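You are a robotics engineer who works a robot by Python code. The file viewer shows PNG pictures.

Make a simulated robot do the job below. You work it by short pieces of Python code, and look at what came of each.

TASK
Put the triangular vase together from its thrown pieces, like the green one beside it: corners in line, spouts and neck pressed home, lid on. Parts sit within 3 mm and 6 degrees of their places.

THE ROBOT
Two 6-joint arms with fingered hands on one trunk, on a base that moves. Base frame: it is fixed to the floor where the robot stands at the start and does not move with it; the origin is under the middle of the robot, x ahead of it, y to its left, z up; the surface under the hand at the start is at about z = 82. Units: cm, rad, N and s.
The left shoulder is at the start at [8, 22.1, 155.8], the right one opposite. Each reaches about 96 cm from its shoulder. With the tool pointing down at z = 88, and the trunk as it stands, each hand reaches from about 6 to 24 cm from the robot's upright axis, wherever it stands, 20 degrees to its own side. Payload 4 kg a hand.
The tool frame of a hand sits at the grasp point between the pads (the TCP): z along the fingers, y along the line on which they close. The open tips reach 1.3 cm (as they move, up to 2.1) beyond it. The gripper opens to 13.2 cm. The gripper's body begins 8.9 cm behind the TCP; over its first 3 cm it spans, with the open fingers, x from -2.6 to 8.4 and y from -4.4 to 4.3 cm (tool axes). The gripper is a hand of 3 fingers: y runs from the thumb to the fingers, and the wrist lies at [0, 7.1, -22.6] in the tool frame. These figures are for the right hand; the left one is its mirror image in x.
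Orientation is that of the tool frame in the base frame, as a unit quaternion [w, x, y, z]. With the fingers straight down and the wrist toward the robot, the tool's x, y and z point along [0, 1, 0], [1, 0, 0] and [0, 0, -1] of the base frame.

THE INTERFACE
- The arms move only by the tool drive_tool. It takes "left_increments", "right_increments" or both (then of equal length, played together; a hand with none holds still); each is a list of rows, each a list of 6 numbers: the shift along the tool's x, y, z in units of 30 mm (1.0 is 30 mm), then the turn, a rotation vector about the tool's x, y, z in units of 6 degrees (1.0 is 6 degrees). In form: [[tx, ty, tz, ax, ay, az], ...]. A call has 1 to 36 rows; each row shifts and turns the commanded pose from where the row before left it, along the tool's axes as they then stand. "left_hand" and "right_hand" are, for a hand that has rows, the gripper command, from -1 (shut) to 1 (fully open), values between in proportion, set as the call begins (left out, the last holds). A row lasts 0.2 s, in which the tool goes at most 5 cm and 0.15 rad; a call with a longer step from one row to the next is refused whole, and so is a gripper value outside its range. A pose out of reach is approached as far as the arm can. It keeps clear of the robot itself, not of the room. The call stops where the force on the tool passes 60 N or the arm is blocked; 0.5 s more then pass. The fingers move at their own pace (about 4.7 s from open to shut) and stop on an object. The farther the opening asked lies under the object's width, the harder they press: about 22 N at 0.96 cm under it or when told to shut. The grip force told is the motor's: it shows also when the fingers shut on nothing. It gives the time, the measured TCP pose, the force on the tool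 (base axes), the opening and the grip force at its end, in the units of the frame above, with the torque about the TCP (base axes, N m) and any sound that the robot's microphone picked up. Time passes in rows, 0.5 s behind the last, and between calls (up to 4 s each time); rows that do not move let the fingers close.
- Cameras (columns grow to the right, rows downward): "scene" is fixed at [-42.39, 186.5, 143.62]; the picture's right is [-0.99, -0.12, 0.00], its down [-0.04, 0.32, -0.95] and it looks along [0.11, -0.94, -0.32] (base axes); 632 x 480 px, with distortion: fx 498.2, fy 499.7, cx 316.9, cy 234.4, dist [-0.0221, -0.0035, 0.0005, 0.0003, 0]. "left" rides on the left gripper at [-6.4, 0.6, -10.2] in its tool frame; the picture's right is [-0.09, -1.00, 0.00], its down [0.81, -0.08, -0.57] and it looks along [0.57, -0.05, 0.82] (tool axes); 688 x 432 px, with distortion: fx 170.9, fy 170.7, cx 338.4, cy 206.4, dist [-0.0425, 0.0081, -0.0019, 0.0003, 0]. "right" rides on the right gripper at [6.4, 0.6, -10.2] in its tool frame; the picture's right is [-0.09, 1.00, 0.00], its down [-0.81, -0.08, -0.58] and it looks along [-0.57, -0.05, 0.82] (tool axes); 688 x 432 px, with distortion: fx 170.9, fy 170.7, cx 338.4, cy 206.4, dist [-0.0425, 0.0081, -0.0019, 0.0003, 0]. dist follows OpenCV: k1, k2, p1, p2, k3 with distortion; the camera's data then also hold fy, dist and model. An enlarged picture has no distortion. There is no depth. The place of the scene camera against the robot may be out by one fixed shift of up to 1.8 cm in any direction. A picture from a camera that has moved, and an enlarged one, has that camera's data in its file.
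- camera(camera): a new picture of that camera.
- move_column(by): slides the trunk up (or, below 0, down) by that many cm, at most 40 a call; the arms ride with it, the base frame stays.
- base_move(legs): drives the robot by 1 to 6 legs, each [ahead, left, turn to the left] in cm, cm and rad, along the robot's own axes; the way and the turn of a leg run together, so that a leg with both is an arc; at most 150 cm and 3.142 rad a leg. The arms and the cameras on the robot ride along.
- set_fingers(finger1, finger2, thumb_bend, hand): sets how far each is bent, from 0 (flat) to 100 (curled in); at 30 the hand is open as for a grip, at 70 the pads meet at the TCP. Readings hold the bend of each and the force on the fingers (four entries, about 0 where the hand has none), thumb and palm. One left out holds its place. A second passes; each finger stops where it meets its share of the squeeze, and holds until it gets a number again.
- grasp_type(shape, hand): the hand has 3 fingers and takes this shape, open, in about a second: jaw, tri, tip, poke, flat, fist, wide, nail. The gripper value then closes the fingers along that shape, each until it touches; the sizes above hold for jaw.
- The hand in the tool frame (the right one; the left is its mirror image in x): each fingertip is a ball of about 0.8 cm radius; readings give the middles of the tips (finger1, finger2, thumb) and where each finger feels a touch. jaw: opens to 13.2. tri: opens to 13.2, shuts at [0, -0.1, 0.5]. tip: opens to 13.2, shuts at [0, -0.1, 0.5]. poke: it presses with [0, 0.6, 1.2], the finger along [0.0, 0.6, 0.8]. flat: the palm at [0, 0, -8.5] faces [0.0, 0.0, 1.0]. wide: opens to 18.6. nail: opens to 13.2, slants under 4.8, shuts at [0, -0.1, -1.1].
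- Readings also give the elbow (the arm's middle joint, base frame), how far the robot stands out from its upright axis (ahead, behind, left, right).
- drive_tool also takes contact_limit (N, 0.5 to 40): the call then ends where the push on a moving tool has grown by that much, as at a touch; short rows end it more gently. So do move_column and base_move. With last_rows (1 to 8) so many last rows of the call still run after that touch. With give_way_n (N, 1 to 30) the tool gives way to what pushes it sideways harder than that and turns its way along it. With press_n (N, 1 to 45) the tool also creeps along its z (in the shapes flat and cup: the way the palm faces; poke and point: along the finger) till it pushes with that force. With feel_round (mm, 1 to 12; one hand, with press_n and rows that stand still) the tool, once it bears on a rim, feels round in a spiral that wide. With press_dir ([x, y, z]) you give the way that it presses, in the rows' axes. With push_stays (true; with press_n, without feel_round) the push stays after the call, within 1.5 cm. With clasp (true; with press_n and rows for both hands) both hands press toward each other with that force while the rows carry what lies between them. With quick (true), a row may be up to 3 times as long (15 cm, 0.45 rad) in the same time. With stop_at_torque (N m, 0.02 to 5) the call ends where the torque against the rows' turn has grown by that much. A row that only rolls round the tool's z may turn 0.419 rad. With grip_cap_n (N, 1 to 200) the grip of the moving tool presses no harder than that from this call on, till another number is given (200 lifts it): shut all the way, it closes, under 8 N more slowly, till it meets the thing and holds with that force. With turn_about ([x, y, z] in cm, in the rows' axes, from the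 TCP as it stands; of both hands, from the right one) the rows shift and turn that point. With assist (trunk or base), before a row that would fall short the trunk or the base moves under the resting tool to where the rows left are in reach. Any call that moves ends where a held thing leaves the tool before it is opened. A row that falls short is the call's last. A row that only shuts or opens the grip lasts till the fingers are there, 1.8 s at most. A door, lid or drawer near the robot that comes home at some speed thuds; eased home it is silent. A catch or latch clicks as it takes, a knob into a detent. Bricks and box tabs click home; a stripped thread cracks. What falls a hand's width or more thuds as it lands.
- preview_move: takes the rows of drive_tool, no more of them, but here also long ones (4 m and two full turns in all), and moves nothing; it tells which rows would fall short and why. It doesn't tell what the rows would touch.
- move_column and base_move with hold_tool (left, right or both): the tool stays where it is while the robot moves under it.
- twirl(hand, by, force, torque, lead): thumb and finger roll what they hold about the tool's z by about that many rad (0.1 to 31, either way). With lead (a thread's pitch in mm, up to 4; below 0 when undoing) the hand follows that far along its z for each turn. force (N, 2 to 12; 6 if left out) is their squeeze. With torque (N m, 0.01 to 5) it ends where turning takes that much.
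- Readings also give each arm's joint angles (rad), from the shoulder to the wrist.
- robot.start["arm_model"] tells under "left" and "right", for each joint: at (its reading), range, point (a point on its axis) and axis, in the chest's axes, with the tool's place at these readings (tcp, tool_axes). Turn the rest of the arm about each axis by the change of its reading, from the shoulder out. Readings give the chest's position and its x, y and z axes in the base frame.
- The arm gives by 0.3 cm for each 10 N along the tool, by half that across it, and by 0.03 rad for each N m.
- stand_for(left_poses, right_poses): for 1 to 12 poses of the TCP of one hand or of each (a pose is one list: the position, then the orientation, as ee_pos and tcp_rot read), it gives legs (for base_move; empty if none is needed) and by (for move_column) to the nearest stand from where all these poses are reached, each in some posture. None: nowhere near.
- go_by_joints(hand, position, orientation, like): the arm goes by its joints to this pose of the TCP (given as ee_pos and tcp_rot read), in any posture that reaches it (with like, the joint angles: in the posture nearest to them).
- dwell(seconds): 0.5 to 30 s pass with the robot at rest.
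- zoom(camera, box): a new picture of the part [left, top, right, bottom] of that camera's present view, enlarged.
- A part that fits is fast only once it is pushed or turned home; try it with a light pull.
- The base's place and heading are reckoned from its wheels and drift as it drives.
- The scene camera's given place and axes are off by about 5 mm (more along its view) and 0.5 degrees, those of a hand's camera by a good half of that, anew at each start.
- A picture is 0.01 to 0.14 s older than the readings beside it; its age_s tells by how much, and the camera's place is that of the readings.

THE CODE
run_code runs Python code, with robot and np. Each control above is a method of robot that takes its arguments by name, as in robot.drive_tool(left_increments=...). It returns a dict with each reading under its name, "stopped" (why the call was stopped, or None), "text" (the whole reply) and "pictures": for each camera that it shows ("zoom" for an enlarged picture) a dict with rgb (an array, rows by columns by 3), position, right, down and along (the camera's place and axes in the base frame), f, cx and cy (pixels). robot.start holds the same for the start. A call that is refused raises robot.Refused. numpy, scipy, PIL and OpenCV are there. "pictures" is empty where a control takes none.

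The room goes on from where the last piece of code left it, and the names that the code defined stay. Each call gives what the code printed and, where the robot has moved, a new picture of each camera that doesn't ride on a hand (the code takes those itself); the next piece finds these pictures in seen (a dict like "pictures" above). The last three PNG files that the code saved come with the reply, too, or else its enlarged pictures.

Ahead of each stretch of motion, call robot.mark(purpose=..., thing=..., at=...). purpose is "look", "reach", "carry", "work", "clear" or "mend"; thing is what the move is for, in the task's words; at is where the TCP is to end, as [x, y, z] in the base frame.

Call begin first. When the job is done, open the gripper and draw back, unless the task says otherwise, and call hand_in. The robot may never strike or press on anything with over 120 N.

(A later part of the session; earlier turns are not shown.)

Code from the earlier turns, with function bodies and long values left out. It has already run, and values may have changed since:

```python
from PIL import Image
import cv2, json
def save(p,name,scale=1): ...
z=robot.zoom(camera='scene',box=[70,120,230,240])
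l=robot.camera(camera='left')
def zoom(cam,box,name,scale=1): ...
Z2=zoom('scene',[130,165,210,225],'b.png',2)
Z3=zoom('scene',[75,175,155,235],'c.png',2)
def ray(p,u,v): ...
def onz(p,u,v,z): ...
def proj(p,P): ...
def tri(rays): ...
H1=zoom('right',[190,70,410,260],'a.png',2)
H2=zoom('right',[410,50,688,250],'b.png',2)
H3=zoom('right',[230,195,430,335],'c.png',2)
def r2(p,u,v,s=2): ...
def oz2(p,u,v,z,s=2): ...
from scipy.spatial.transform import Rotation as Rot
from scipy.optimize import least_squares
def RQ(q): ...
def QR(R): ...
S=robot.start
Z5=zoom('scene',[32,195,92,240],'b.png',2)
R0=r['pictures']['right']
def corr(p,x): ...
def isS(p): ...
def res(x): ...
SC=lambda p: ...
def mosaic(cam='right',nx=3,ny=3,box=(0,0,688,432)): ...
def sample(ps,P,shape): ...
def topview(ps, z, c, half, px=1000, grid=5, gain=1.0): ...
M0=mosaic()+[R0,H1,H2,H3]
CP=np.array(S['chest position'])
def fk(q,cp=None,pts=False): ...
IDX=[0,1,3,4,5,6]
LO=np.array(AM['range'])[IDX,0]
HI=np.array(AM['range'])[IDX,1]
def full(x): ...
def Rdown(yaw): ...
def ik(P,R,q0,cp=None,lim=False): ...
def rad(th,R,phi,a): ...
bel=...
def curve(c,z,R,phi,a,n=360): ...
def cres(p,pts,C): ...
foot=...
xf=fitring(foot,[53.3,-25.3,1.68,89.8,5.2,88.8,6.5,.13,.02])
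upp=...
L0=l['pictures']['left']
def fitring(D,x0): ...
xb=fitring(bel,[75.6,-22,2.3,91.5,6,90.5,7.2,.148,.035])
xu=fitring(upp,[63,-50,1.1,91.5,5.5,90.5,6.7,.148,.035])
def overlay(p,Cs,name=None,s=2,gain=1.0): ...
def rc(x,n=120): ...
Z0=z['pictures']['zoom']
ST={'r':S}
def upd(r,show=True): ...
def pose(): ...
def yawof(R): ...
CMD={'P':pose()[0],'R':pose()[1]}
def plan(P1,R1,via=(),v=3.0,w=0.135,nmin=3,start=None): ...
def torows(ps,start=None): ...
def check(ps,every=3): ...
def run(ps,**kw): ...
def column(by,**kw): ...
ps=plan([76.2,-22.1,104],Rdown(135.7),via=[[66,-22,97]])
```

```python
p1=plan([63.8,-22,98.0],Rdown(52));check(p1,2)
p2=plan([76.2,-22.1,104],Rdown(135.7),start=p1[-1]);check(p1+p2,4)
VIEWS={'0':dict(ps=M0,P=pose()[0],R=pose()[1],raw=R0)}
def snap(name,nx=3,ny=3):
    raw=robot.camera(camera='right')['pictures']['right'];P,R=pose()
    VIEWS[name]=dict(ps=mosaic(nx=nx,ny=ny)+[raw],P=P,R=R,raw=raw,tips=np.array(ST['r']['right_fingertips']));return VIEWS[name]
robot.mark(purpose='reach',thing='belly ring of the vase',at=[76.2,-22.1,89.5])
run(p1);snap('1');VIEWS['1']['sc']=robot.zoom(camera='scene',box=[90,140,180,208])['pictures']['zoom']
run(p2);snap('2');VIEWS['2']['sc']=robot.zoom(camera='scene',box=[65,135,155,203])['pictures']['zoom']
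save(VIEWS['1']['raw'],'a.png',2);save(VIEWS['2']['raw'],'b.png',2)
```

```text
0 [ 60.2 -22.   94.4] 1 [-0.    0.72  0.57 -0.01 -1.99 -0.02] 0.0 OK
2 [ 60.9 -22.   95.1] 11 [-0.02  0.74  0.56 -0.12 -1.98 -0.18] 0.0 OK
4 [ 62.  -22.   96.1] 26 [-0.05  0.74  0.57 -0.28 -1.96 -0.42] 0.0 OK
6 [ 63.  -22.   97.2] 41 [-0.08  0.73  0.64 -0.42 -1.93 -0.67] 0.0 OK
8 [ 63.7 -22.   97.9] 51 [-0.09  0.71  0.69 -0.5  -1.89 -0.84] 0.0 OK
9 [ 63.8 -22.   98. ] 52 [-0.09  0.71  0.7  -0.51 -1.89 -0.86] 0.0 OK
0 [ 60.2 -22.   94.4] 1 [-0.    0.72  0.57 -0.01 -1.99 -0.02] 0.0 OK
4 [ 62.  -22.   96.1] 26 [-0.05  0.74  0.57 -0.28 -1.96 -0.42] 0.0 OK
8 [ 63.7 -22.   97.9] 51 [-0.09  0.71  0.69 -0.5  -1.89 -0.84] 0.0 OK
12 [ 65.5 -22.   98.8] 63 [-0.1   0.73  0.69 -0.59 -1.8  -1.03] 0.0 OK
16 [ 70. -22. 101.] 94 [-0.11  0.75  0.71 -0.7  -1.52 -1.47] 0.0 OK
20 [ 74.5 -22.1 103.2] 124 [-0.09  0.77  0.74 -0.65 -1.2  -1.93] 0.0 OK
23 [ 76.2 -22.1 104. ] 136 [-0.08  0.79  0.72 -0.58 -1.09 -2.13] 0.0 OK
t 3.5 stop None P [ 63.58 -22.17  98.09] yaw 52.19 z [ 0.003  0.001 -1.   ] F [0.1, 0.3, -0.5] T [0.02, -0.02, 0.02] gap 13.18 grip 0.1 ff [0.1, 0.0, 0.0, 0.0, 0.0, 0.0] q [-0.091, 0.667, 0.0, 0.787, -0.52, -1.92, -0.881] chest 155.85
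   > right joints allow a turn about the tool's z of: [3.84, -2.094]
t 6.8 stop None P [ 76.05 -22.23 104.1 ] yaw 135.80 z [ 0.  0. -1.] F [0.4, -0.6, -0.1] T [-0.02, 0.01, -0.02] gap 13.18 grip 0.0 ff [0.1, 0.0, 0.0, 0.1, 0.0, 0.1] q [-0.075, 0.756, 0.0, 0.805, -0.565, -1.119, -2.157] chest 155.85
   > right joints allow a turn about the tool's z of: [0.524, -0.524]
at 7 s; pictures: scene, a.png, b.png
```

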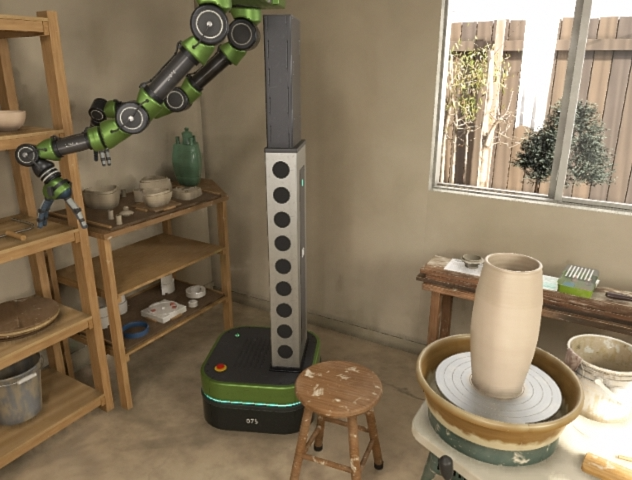

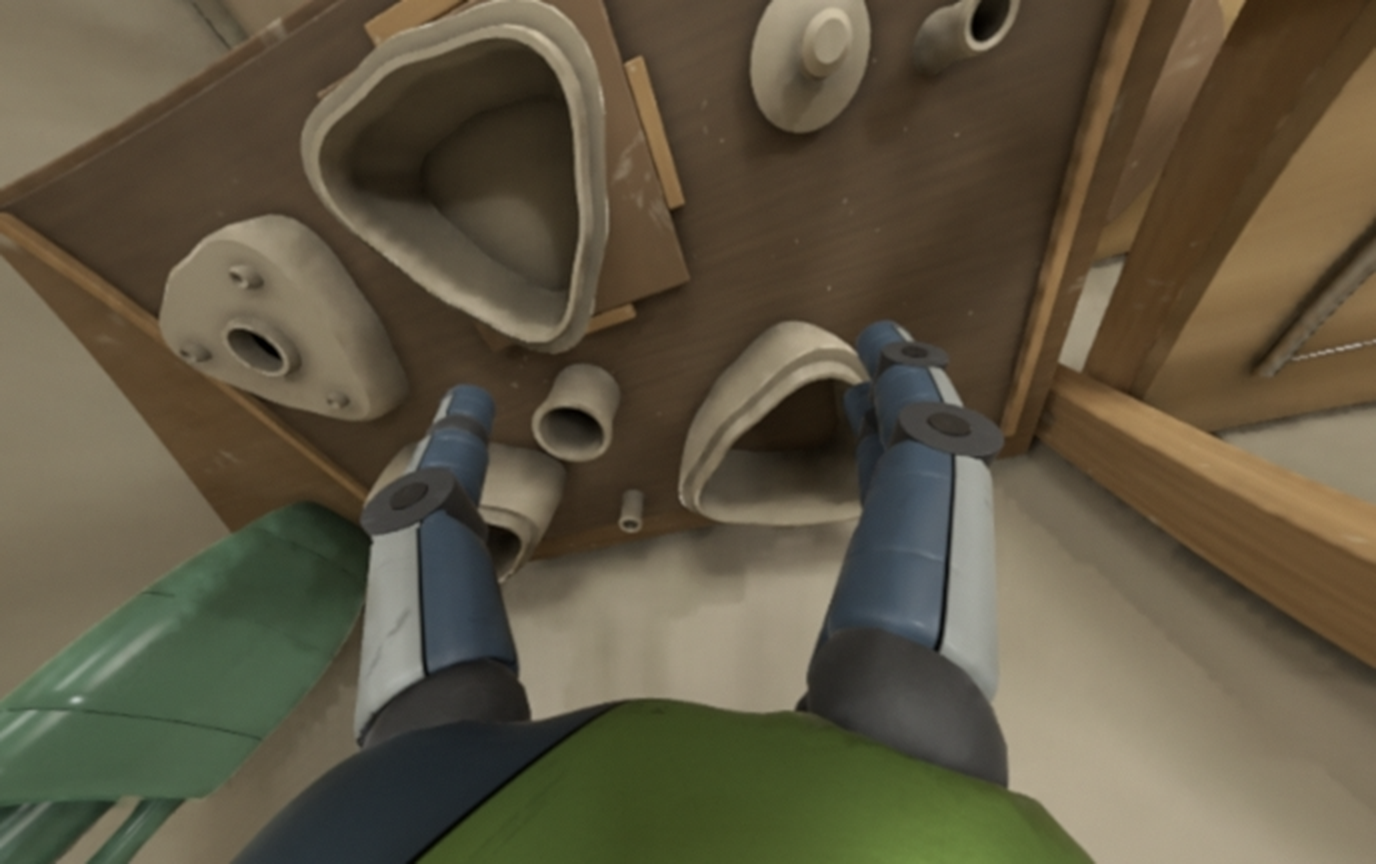

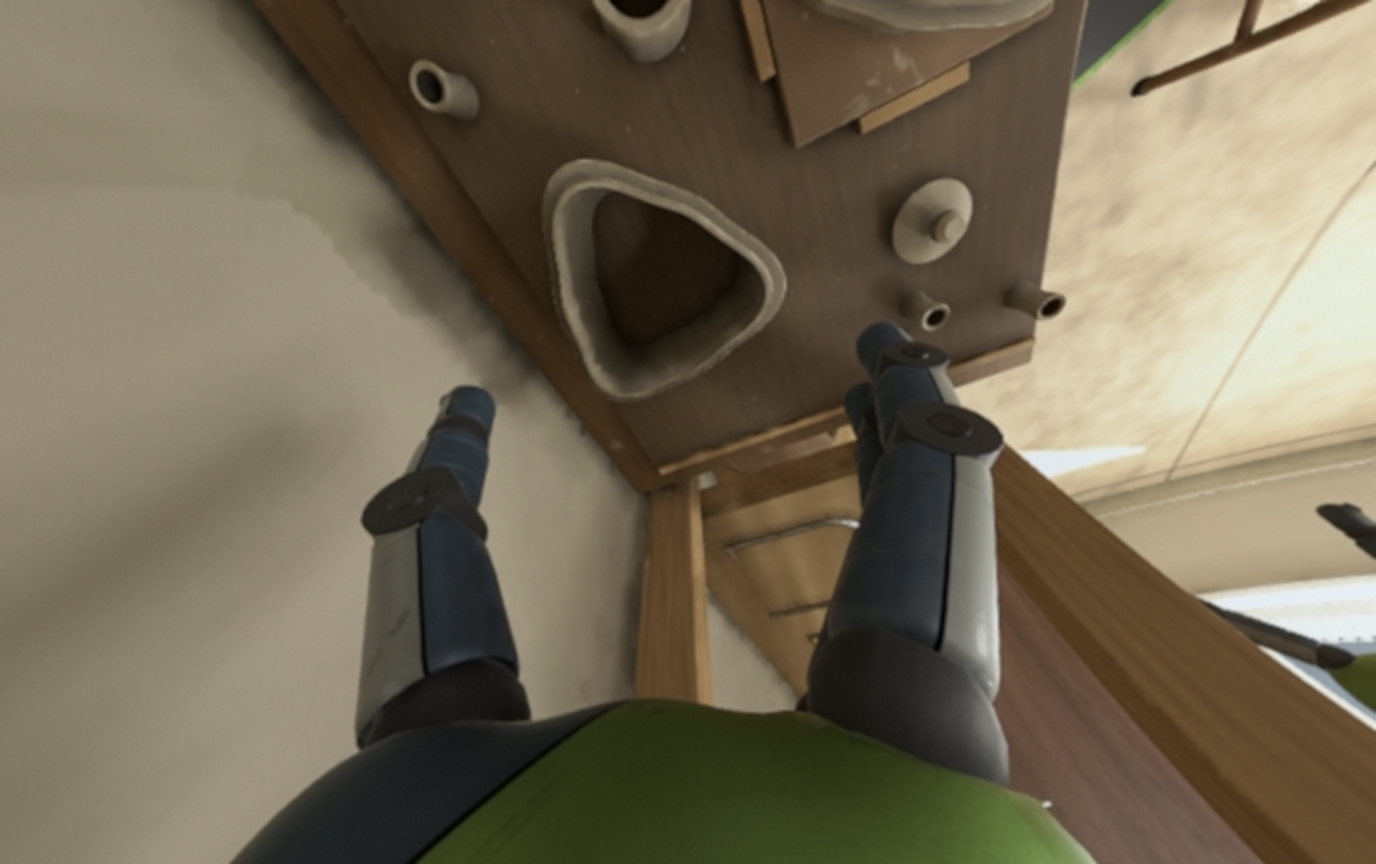

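```python
XH=np.zeros(6)
def hc(p,x=None):
    x=XH if x is None else x
    q=dict(p);A=np.c_[p['right'],p['down'],p['along']]
    q['position']=np.array(p['position'])+A@x[:3];A=A@Rot.from_rotvec(x[3:6]).as_matrix()
    q['right'],q['down'],q['along']=A.T;return q
def HV(n): return [hc(p) for p in VIEWS[n]['ps']]
from scipy import ndimage as ni
def specks(n,z=83.3,c=(63,-24),half=32,px=1600):
    im,to=topview(HV(n),z,c,half,px,grid=0);g=im.astype(float).mean(2);s=2*half/px
    bg=cv2.medianBlur(g.astype(np.uint8),21).astype(float)
    d=ni.gaussian_filter(g,1.5)-bg
    imb=cv2.medianBlur(im,21).astype(float)
    wood=(imb[...,0]>imb[...,2]*1.35)&(bg<115)&(bg>15)
    sd=np.sqrt(np.maximum(ni.uniform_filter(bg**2,25)-ni.uniform_filter(bg,25)**2,0))
    pk=(d==ni.maximum_filter(d,15))&(d>11)&(ni.minimum_filter(wood,21))&(sd<3.5)
    out=[];cam=hc(VIEWS[n]['raw']);A=np.c_[cam['right'],cam['down'],cam['along']]
    for v,u in zip(*np.nonzero(pk)):
        if min(u,v)<8 or max(u,v)>px-9: continue
        w=np.maximum(d[v-6:v+7,u-6:u+7]-d[v,u]*.4,0);vv,uu=ni.center_of_mass(w);vv+=v-6;uu+=u-6
        P=np.array([c[0]+half-(vv+.5)*s,c[1]+half-(uu+.5)*s,z]);dc=A.T@(P-cam['position'])
        out.append((P,dc/np.linalg.norm(dc),d[v,u]));cv2.circle(im,(u,v),10,(255,0,0),1)
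    VIEWS[n]['sp']=out;return im
for n,fn in zip('012','abc'):
    Image.fromarray(specks(n)).resize((1100,1100)).save(fn+'.png');print(n,[tuple(a[0][:2].round(2).tolist()) for a in VIEWS[n]['sp']])
```

```text
0 [(85.28, -13.06), (72.41, -40.02), (71.0, -14.02), (71.01, -34.53), (70.44, -30.7), (69.23, -43.59), (66.85, -10.52), (66.76, -14.07), (61.52, -35.31), (60.48, -40.36), (59.94, -37.48), (59.2, -14.31), (58.18, -14.7), (58.04, -20.19), (57.43, -20.22), (57.37, -18.84), (57.24, -13.97), (56.21, -42.09), (55.68, -18.21), (55.64, -18.69), (55.48, -22.48)]
1 [(89.73, 4.61), (89.14, 3.17), (88.91, 6.17), (88.58, -9.35), (87.55, 4.03), (86.24, 6.63), (86.14, 6.21), (82.78, -41.29), (81.12, -41.8), (80.42, -7.07), (79.31, -51.13), (77.6, 3.6), (77.51, -53.23), (76.19, -10.58), (74.06, 6.11), (73.38, 6.55), (73.24, 6.1), (72.74, -40.37), (71.34, -34.85), (70.76, -31.0), (70.12, -9.91), (68.56, -4.14), (67.99, -10.74), (67.13, -10.72), (67.04, -14.29), (66.76, -16.0), (66.24, -6.31), (61.81, -35.65), (60.76, -40.74), (60.23, -37.84), (59.46, -14.54), (58.43, -14.93), (57.78, -20.38), (57.72, -18.99), (57.49, -14.2), (56.03, -18.4), (39.84, -37.85), (39.44, -40.71), (34.15, -53.34)]
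2 [(90.63, -22.05), (90.35, 2.85), (90.21, 4.45), (90.04, -11.33), (89.06, -33.43), (88.95, -9.43), (88.7, 3.75), (87.76, -1.86), (87.27, -37.69), (86.65, 6.04), (86.23, 1.62), (85.67, 0.85), (83.98, -43.28), (83.84, -41.92), (83.8, -12.23), (82.39, -14.4), (82.18, -42.44), (81.77, -14.21), (80.93, -14.08), (80.77, -7.14), (79.98, -13.99), (79.38, -46.2), (78.26, -13.8), (76.53, -10.64), (73.11, -40.43), (71.7, -34.89), (71.12, -31.03), (70.47, -9.96), (67.47, -10.78), (67.39, -14.34), (67.11, -16.05), (63.12, -3.79), (63.08, -3.45), (59.81, -14.58), (58.78, -14.96), (57.78, -20.11), (57.72, -18.74), (56.3, -6.62)]
at 7 s; pictures: a.png, b.png, c.png
```

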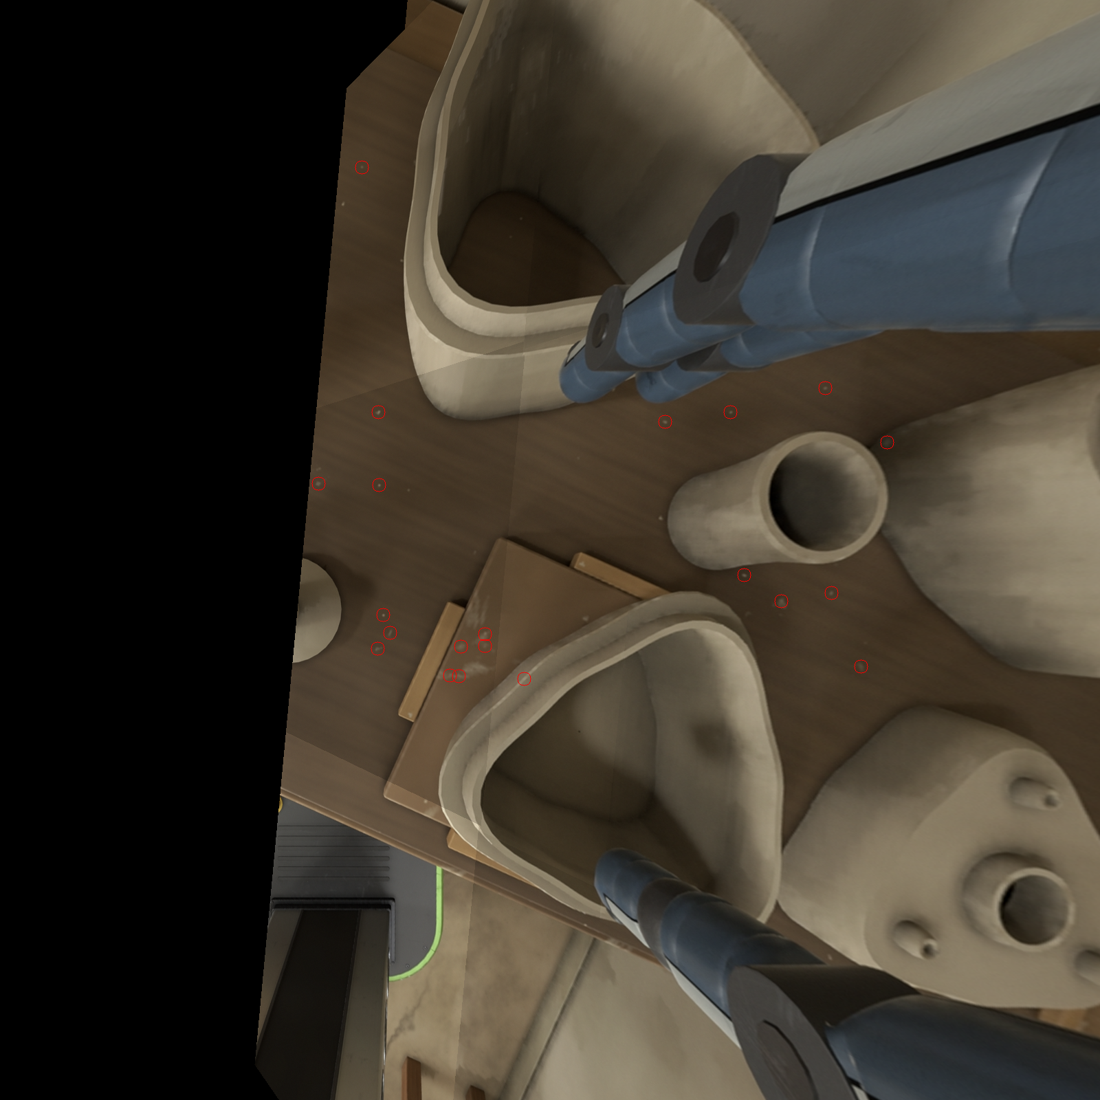

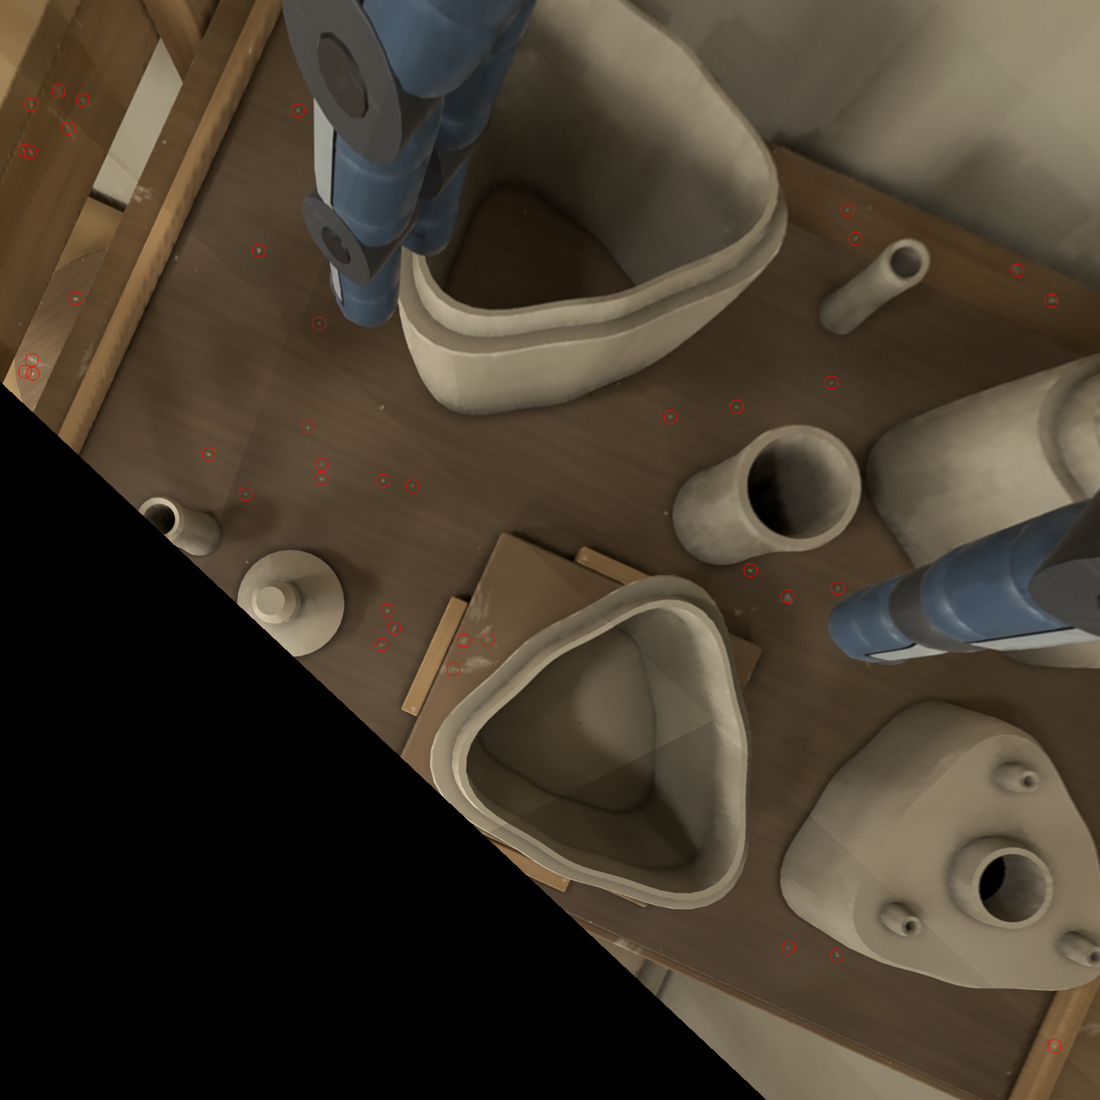

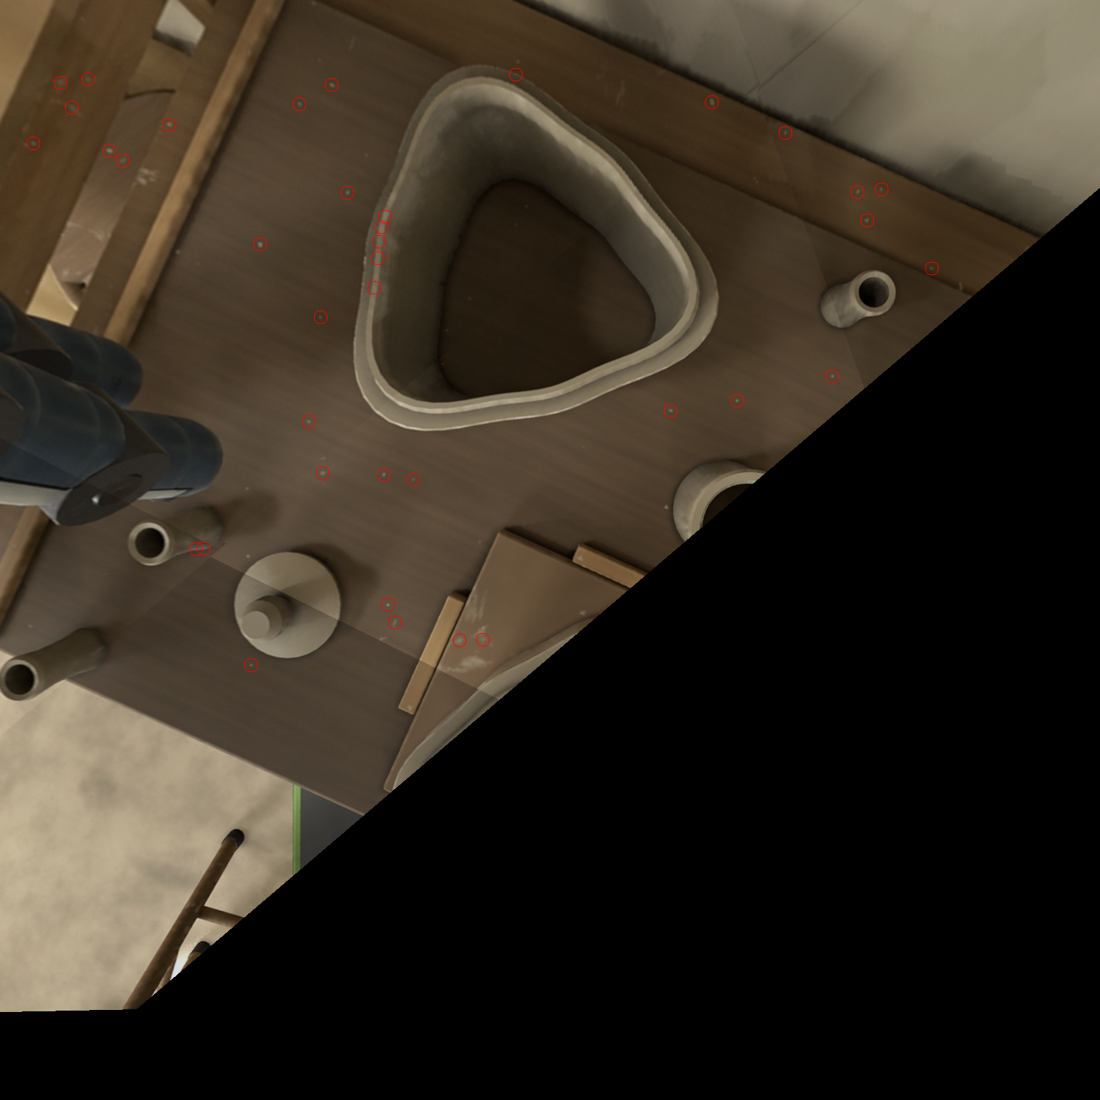

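```python
LM=[(88.58,-9.35),(80.42,-7.07),(76.19,-10.58),(72.74,-40.37),(71.34,-34.85),(70.76,-31.0),(70.12,-9.91),(67.13,-10.72),(67.04,-14.29),(66.76,-16.0),(61.81,-35.65),(60.76,-40.74),(60.23,-37.84),(59.46,-14.54),(58.43,-14.93),(57.49,-14.2),(68.56,-4.14),(66.24,-6.31),(39.84,-37.85),(39.44,-40.71),(56.48,-42.48),(55.95,-6.6),(83.45,-12.17),(89.7,-11.25)]
LM=np.array(LM);ZB=83.3
def match(n,tol=.62):
    o=[]
    for i,m in enumerate(LM):
        d=[np.linalg.norm(a[0][:2]-m) for a in VIEWS[n]['sp']]
        if len(d) and min(d)<tol: o.append((i,VIEWS[n]['sp'][int(np.argmin(d))][1]))
    VIEWS[n]['obs']=o;return len(o)
for n in '012': print(match(n))
def ba(names,sp=.04,sr=.0012):
    def f(x):
        xh=x[:6];zb=x[6];L=x[7:7+2*len(LM)].reshape(-1,2);dv=x[7+2*len(LM):].reshape(-1,6);o=[]
        for n,d in zip(names,dv):
            c=corr(hc(VIEWS[n]['raw'],xh),d);A=np.c_[c['right'],c['down'],c['along']]
            for i,dc in VIEWS[n]['obs']:
                w=A@dc;P=c['position']+w*(zb-c['position'][2])/w[2];o+=list((P[:2]-L[i])/.015)
            o+=list(d[:3]/sp)+list(d[3:]/sr)
        return np.r_[o,xh[:3]/.25,xh[3:]/.005,(L-LM).ravel()*.05]
    s=least_squares(f,np.r_[XH,ZB,LM.ravel(),np.zeros(6*len(names))],loss='soft_l1',f_scale=2)
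    sd=np.sqrt(np.diag(np.linalg.inv(s.jac.T@s.jac)))
    print('xh',s.x[:3],s.x[3:6]*1e3,'zb',s.x[6],'sd',sd[:3],sd[3:6]*1e3,sd[6],'rms',np.std(s.fun));print(s.x[7+2*len(LM):].reshape(-1,6)*[1,1,1,1e3,1e3,1e3])
    return s.x
xba=ba('012')
def virt(ps,target,f,up=(0,0,1),w=500,h=500):
    o=ps[0]['position'];a=np.array(target)-o;a/=np.linalg.norm(a);r_=np.cross(a,up);r_/=np.linalg.norm(r_);d=np.cross(a,r_)
    u,v=np.meshgrid(np.arange(w)-(w-1)/2,np.arange(h)-(h-1)/2)
    P=o+20*(a+np.outer(u.ravel()/f,r_)+np.outer(v.ravel()/f,d))
    return dict(rgb=sample(ps,P,(h,w)),position=o,right=r_,down=d,along=a,f=f,cx=(w-1)/2,cy=(h-1)/2)
def ballc(p,c,r_=.8):
    th=np.linspace(0,2*np.pi,50);return c+r_*(np.outer(np.cos(th),p['right'])+np.outer(np.sin(th),p['down']))
tips=np.mean([VIEWS['1']['tips'],VIEWS['2']['tips'],S['right_fingertips']],0);print(tips)
for n in '012':
    V=VIEWS[n];print(V['R'].T@(V['raw']['position']-V['P']),V['R'].T@V['raw']['along'])
V=VIEWS['1'];rows=[]
for x in (np.zeros(6),xba[:6]):
    ims=[]
    for t in tips:
        c=V['P']+V['R']@t;p=virt([hc(a,x) for a in V['ps']],c,1000,w=220,h=220);ims.append(overlay(p,[ballc(p,c)],gain=1.4))
    rows.append(np.hstack(ims))
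Image.fromarray(np.vstack(rows)).save('a.png')
```

```text
12
20
15
xh [ 0.285 -0.119 -0.09 ] [-2.75  -0.861  3.501] zb 83.18115654237715 sd [0.055 0.156 0.213] [1.149 3.009 3.976] 0.30119903101764745 rms 0.2784895559390345
[[ 0.041 -0.007  0.023  0.005 -0.437  0.527]
 [-0.054 -0.011 -0.039  0.204  0.29  -0.465]
 [ 0.009  0.018  0.013  0.116 -0.637 -0.243]]
[[ 1.24  7.43  0.43]
 [-1.17  7.46  0.56]
 [-0.06 -7.57  0.4 ]]
[  6.326   0.456 -10.14 ] [-0.573 -0.054  0.818]
[  6.386   0.655 -10.306] [-0.571 -0.053  0.819]
[  6.555   0.572 -10.33 ] [-0.573 -0.053  0.818]
at 7 s; pictures: a.png
```

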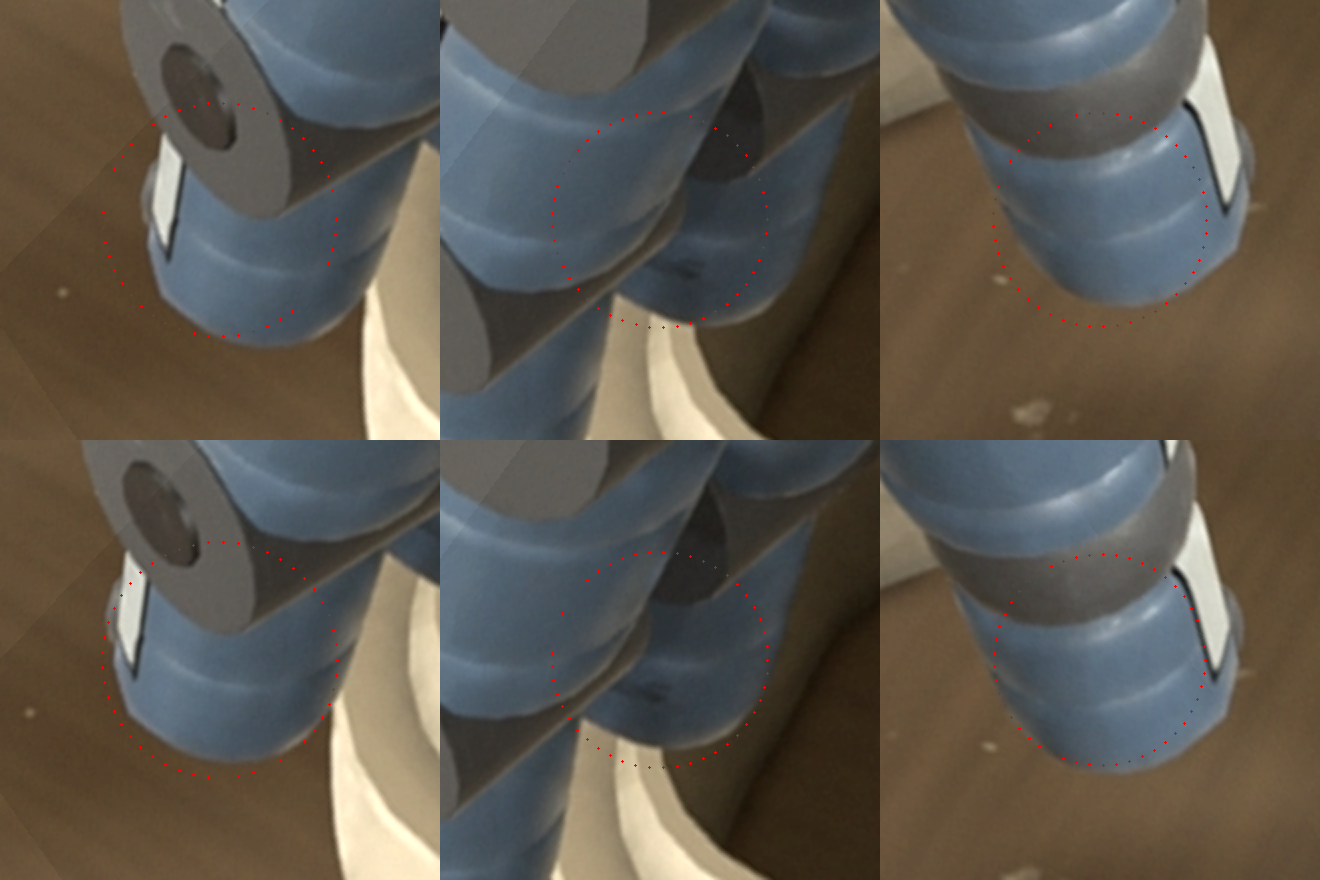

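```python
for n in '012': print(n,np.ptp([p['position'] for p in VIEWS[n]['ps']],axis=0),np.ptp([p['along'] for p in VIEWS[n]['ps']],axis=0))
pp=robot.camera(camera='right');print(pp.keys(),pp['pictures']['right']['position'],VIEWS['2']['raw']['position'])
_=ba('012',.004,.0001);_=ba('012',.08,.0012)
XH=xba[:6].copy();ZB=xba[6];LM=xba[7:7+2*len(LM)].reshape(-1,2)
Image.fromarray(topview(HV('2'),91.2,(77.3,-23),10.5,1100,grid=2,gain=1.4)[0]).save('a.png')
Image.fromarray(topview(HV('1'),90.7,(53.5,-25),9.5,1100,grid=2,gain=1.3)[0]).save('b.png')
```

```text
0 [0. 0. 0.] [0. 0. 0.]
1 [0. 0. 0.] [0. 0. 0.]
2 [0. 0. 0.] [0. 0. 0.]
dict_keys(['stopped', 'text', 'taken', 'pictures']) [ 71.07 -26.53 114.43] [ 71.07 -26.53 114.43]
xh [ 0.369 -0.288 -0.171] [ -4.515 -11.817  21.35 ] zb 83.31206723555952 sd [0.02  0.165 0.23 ] [0.886 1.222 1.495] 0.29161953338507346 rms 0.7463874834280481
[[ 0.001 -0.002  0.008 -0.093 -0.029  0.037]
 [-0.002  0.002 -0.02   0.078  0.111 -0.029]
 [ 0.001  0.     0.002  0.009 -0.047 -0.011]]
xh [ 0.266 -0.1   -0.072] [-2.723  0.447  1.194] zb 83.15577288230388 sd [0.091 0.161 0.213] [1.148 2.99  4.005] 0.36731713439686964 rms 0.2255304630694161
[[ 0.063 -0.015  0.024  0.086 -0.314  0.546]
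 [-0.07  -0.009 -0.046  0.162 -0.132 -0.417]
 [ 0.005  0.024  0.021 -0.164 -0.515 -0.163]]
at 7 s; pictures: a.png, b.png
```

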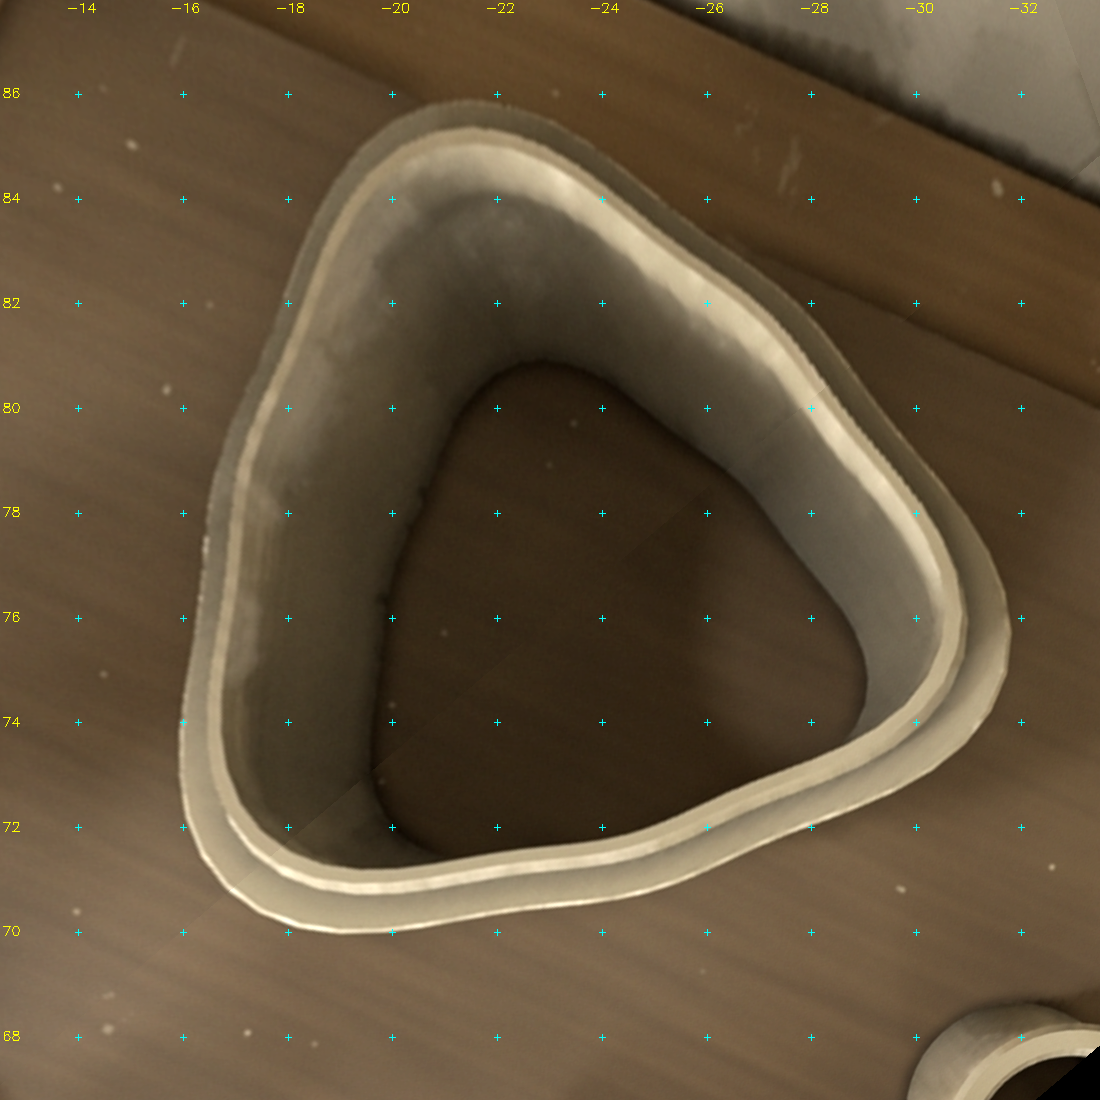

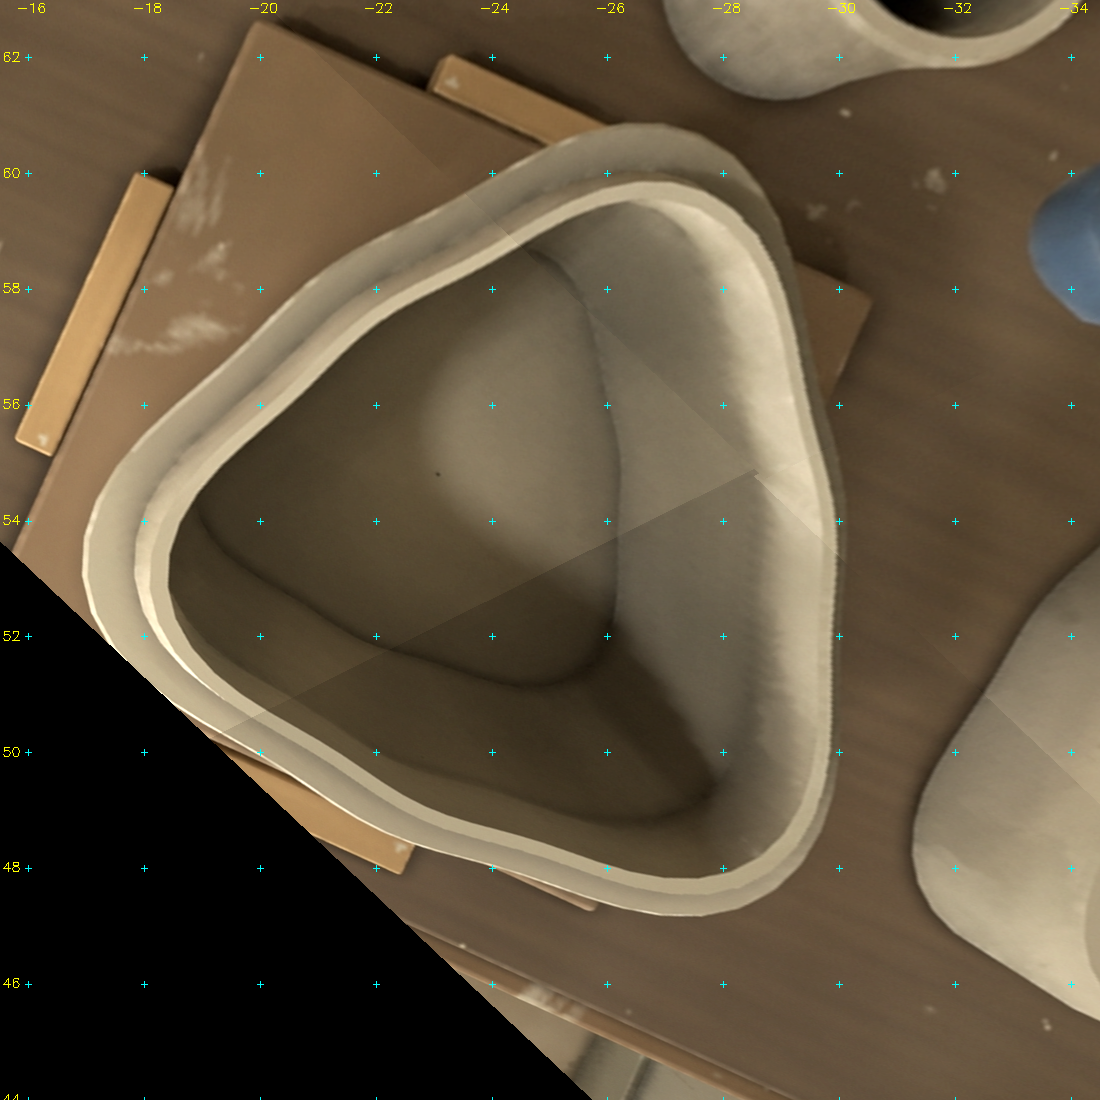

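```python
DV={n:d for n,d in zip('012',xba[7+2*len(LM):].reshape(-1,6))}
def HV(n): return [corr(hc(p),DV.get(n,np.zeros(6))) for p in VIEWS[n]['ps']]
def edges(ps,C,cen,span,pol=0,minq=3,mask=None,closed=True):
    o=ps[0]['position'];T=np.roll(C,-1,0)-np.roll(C,1,0) if closed else np.gradient(C,axis=0);V=C-o
    N=np.cross(T,V);N/=np.linalg.norm(N,axis=1)[:,None]
    N*=np.sign(((C-cen)*N).sum(1))[:,None]
    ds=np.median(np.linalg.norm(V,axis=1))/max(p['f'] for p in ps)/2;ds=max(ds,.01)
    s=np.arange(-span-3*ds,span+3*ds,ds)
    P=(C[:,None]+s[None,:,None]*N[:,None]).reshape(-1,3)
    g=sample(ps,P,(len(C),len(s))).astype(float).mean(2)
    d=ni.gaussian_filter1d(np.log(g+20)*100,1.5,axis=1,order=1)*2
    q=np.abs(d) if pol==0 else d*pol
    k=q[:,2:-2].argmax(1)+2;i=np.arange(len(C))
    ok=(q[i,k]>minq)&(k>2)&(k<len(s)-3)&(g.min(1)>0)
    if mask is not None: ok&=mask
    den=q[i,k-1]-2*q[i,k]+q[i,k+1];off=np.where(den<0,.5*(q[i,k-1]-q[i,k+1])/np.minimum(den,-1e-9),0)
    return C+N*(s[k]+np.clip(off,-1,1)*ds)[:,None],N,ok
def efit(model,x0,jobs,spans=(.4,.2,.1),prior=None,verbose=True):
    # model(x)-> dict of curves; jobs: (pictures, curve name, polarity[, mask fn])
    x=np.array(x0,float);x0=x.copy();pr=np.full(len(x),10.) if prior is None else np.array(prior,float)
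    for span in spans:
        M=model(x);E=[edges(j[0],M[j[1]],M[j[1]].mean(0),span,j[2],mask=j[3](M[j[1]],j[0][0]['position']) if len(j)>3 else None) for j in jobs]
        def f(x):
            M=model(x);return np.concatenate([((M[j[1]]-e)*N).sum(1)[ok]/.03 for j,(e,N,ok) in zip(jobs,E)]+[np.repeat((x-x0)/pr/10,100)])
        s=least_squares(f,x,loss='cauchy',f_scale=span/.1);x=s.x
    if verbose:
        M=model(x);print('x',x);print('  ',[(j[1],int(ok.sum()),round(float(np.median(np.abs(((M[j[1]]-e)*N).sum(1)[ok]))),3) if ok.any() else None) for j,(e,N,ok) in zip(jobs,E)])
    return x
def facing(sg,lim=0.0):
    def m(C,o):
        n=C-C.mean(0);n/=np.linalg.norm(n,axis=1)[:,None];v=o-C;v/=np.linalg.norm(v,axis=1)[:,None];return sg*(n*v).sum(1)>lim
    return m
def mring(x): return {'in':curve(x[:2],x[3],x[4],x[2],x[7:9],144),'ledge':curve(x[:2],x[5],x[6],x[2],x[9:11],144),'bot':curve(x[:2],ZB,x[11],x[2],x[7:9],144),'botout':curve(x[:2],ZB,x[12],x[2],x[9:11],144)}
pr=[5,5,1,2,2,2,2,.02,.02,.02,.02,1,1]
V0,V1,V2=HV('0'),HV('1'),HV('2')
xb2=efit(mring,[77.3,-23.05,2.37,91.2,6.5,90.2,7.72,.148,.035,.148,.035,5.95,6.6],[(V2,'in',1,facing(1,-.15)),(V2,'ledge',0),(V2,'bot',1),(V1,'in',1,facing(1)),(V0,'in',1,facing(1)),(V0,'ledge',0),(V1,'botout',-1,facing(1,.4)),(V0,'botout',-1,facing(1,.4))],prior=pr,spans=(.3,.2,.1))
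xf2=efit(mring,[53.4,-24.8,1.685,90.7,5.4,89.7,6.6,.148,.035,.148,.035,5,5],[(V1,'in',1,facing(1,-.35)),(V1,'ledge',-1),(V0,'in',1,facing(1,-.2)),(V0,'ledge',-1,facing(1,-.3))],prior=pr,spans=(.3,.2,.1))
print(np.degrees([xb2[2],xf2[2]]))
p=virt(V2,[77.3,-23,90],700,w=640,h=560);_=overlay(p,list(mring(xb2).values()),'a.png',gain=1.3)
p=virt(V1,[53.4,-24.8,90],560,w=640,h=560);_=overlay(p,list(mring(xf2).values())[:2],'b.png',gain=1.3)
```

```text
x [ 77.469 -22.936   2.362  91.378   6.489  90.321   7.8     0.149   0.039   0.149   0.039   6.05    6.716]
   [('in', 45, 0.003), ('ledge', 144, 0.006), ('bot', 122, 0.016), ('in', 45, 0.007), ('in', 41, 0.009), ('ledge', 57, 0.015), ('botout', 16, 0.005), ('botout', 17, 0.004)]
x [ 53.368 -24.804   1.671  90.508   5.405  89.528   6.734   0.148   0.038   0.153   0.042   5.      5.   ]
   [('in', 74, 0.007), ('ledge', 124, 0.017), ('in', 63, 0.006), ('ledge', 63, 0.014)]
[135.344  95.752]
at 7 s; pictures: a.png, b.png
```

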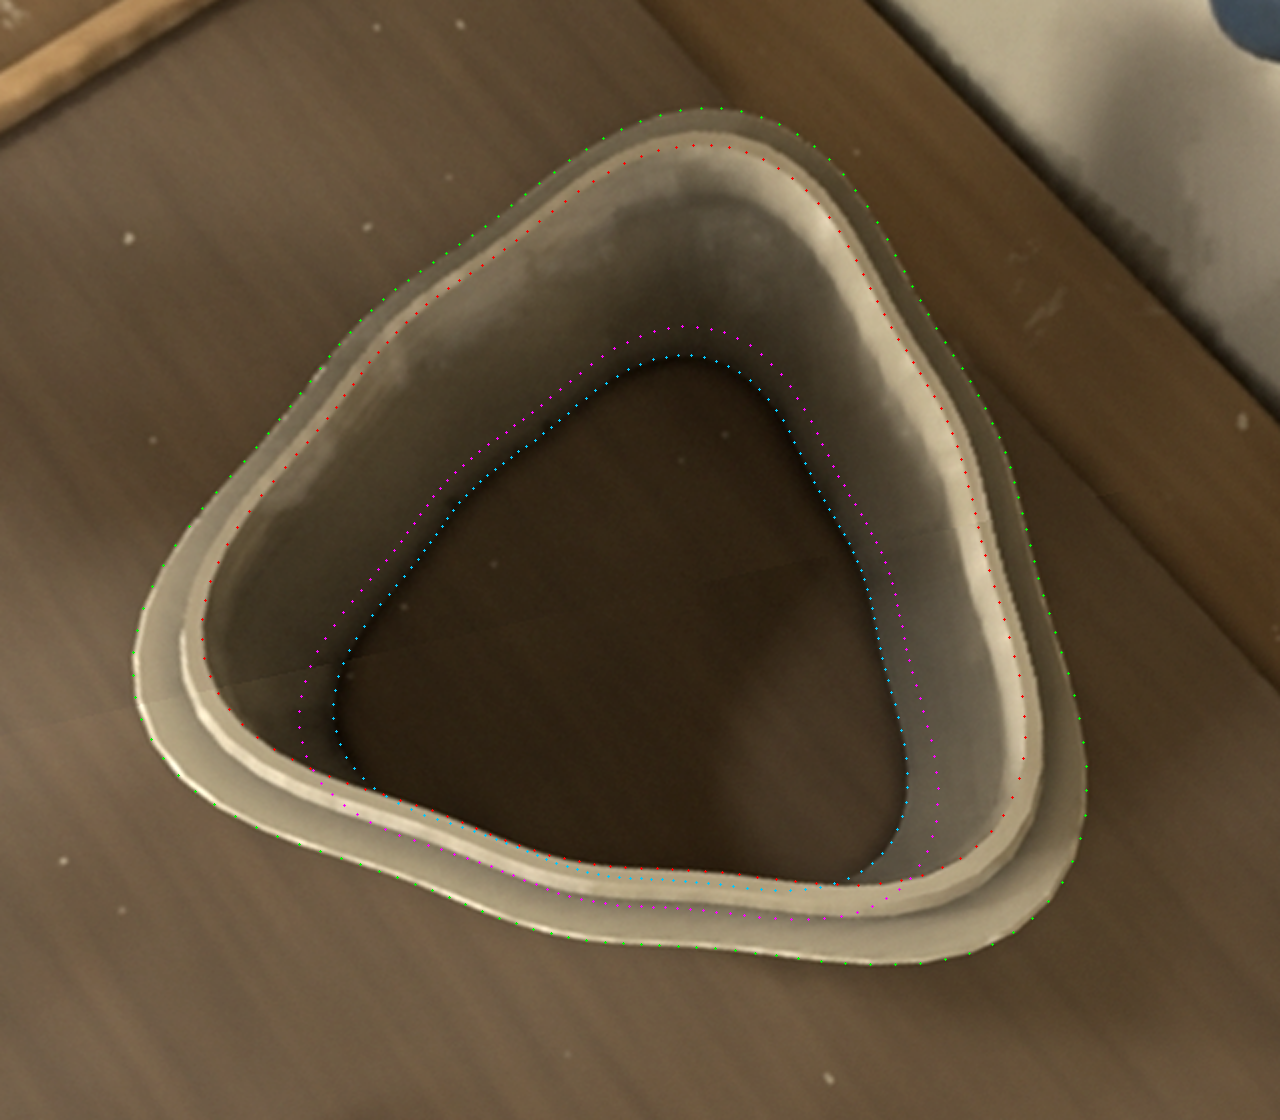

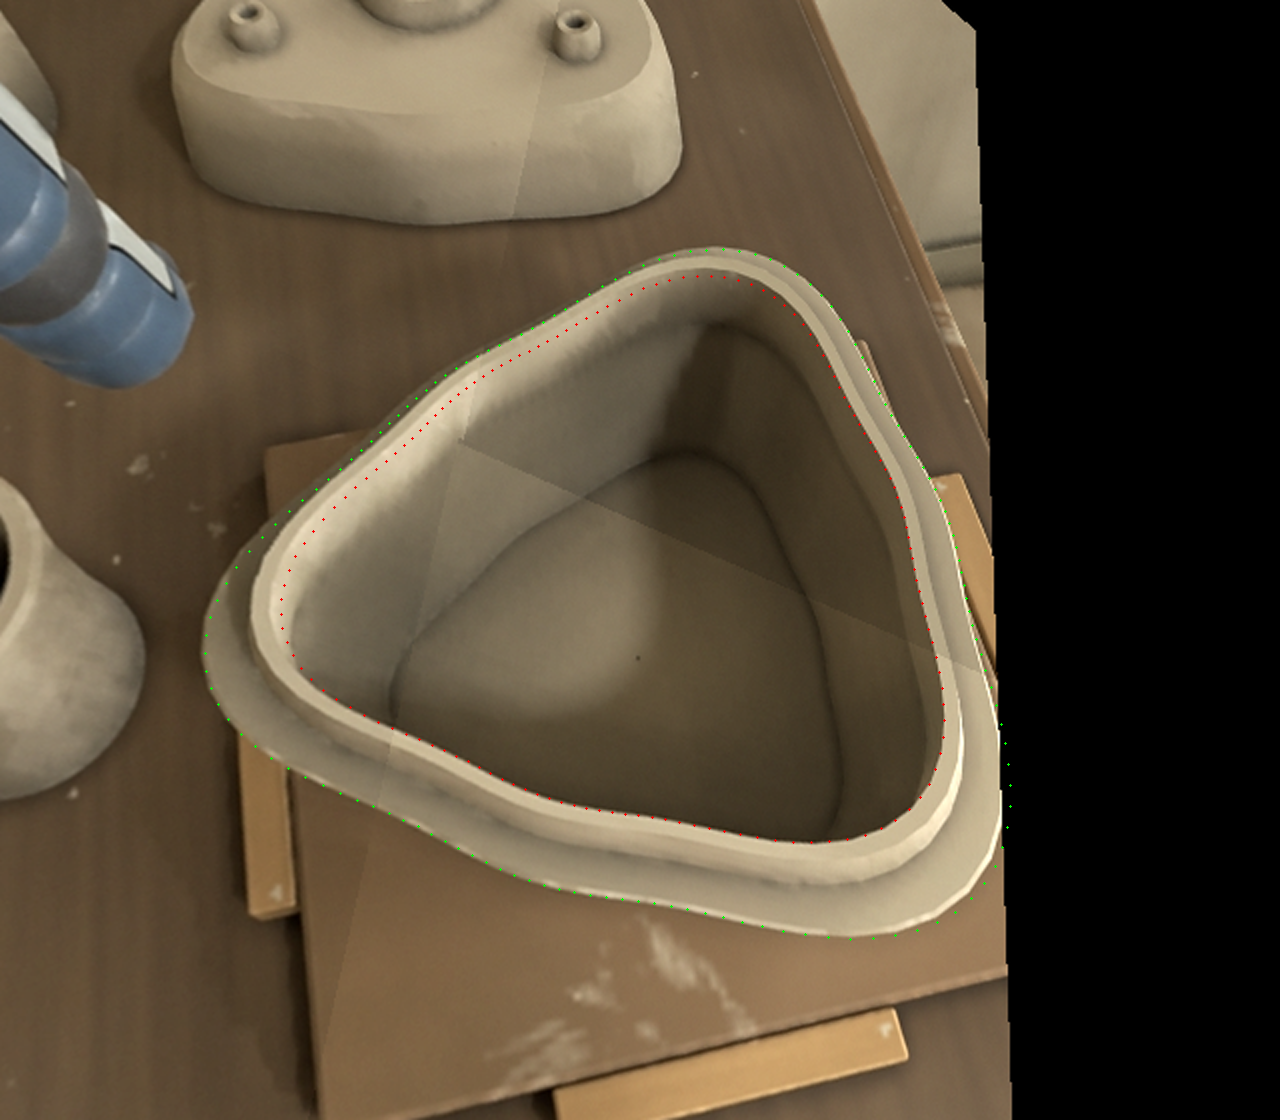

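```python
r=upd(robot.grasp_type(shape='wide',hand='right'));print(r['right_fingertips'],r['right_bend'])
r=column(-11.5);print(r['left_ee_pos'],r['left_ft_force'])
snap('3');save(VIEWS['3']['raw'],'a.png',2);VIEWS['3']['sc']=zoom('scene',[62,152,142,212],'b.png',2)
```

```text
t 7.7 stop None P [ 76.03 -22.19 104.09] yaw 135.80 z [ 0.  0. -1.] F [-0.7, -0.8, -0.4] T [-0.02, 0.0, 0.02] gap 18.33 grip 0.0 ff [0.0, 0.0, 0.1, 0.0, 0.0, 0.0] q [-0.077, 0.756, 0.0, 0.805, -0.565, -1.121, -2.157] chest 155.85
[[1.23, 10.06, -1.21], [-1.16, 10.07, -1.2], [-0.07, -10.0, -1.18]] [3.0, 3.0, 26.0]
t 9.8 stop None P [ 75.9  -22.34  92.69] yaw 135.80 z [ 0.  0. -1.] F [-0.2, 0.0, -0.8] T [-0.01, -0.01, -0.01] gap 18.6 grip 0.0 ff [0.1, 0.0, 0.1, 0.0, 0.1, 0.0] q [-0.075, 0.756, 0.0, 0.805, -0.565, -1.121, -2.159] chest 144.33
[56.83, 39.92, 82.75] [-0.4, -0.4, -0.1]
at 10 s; pictures: scene, a.png, b.png
```

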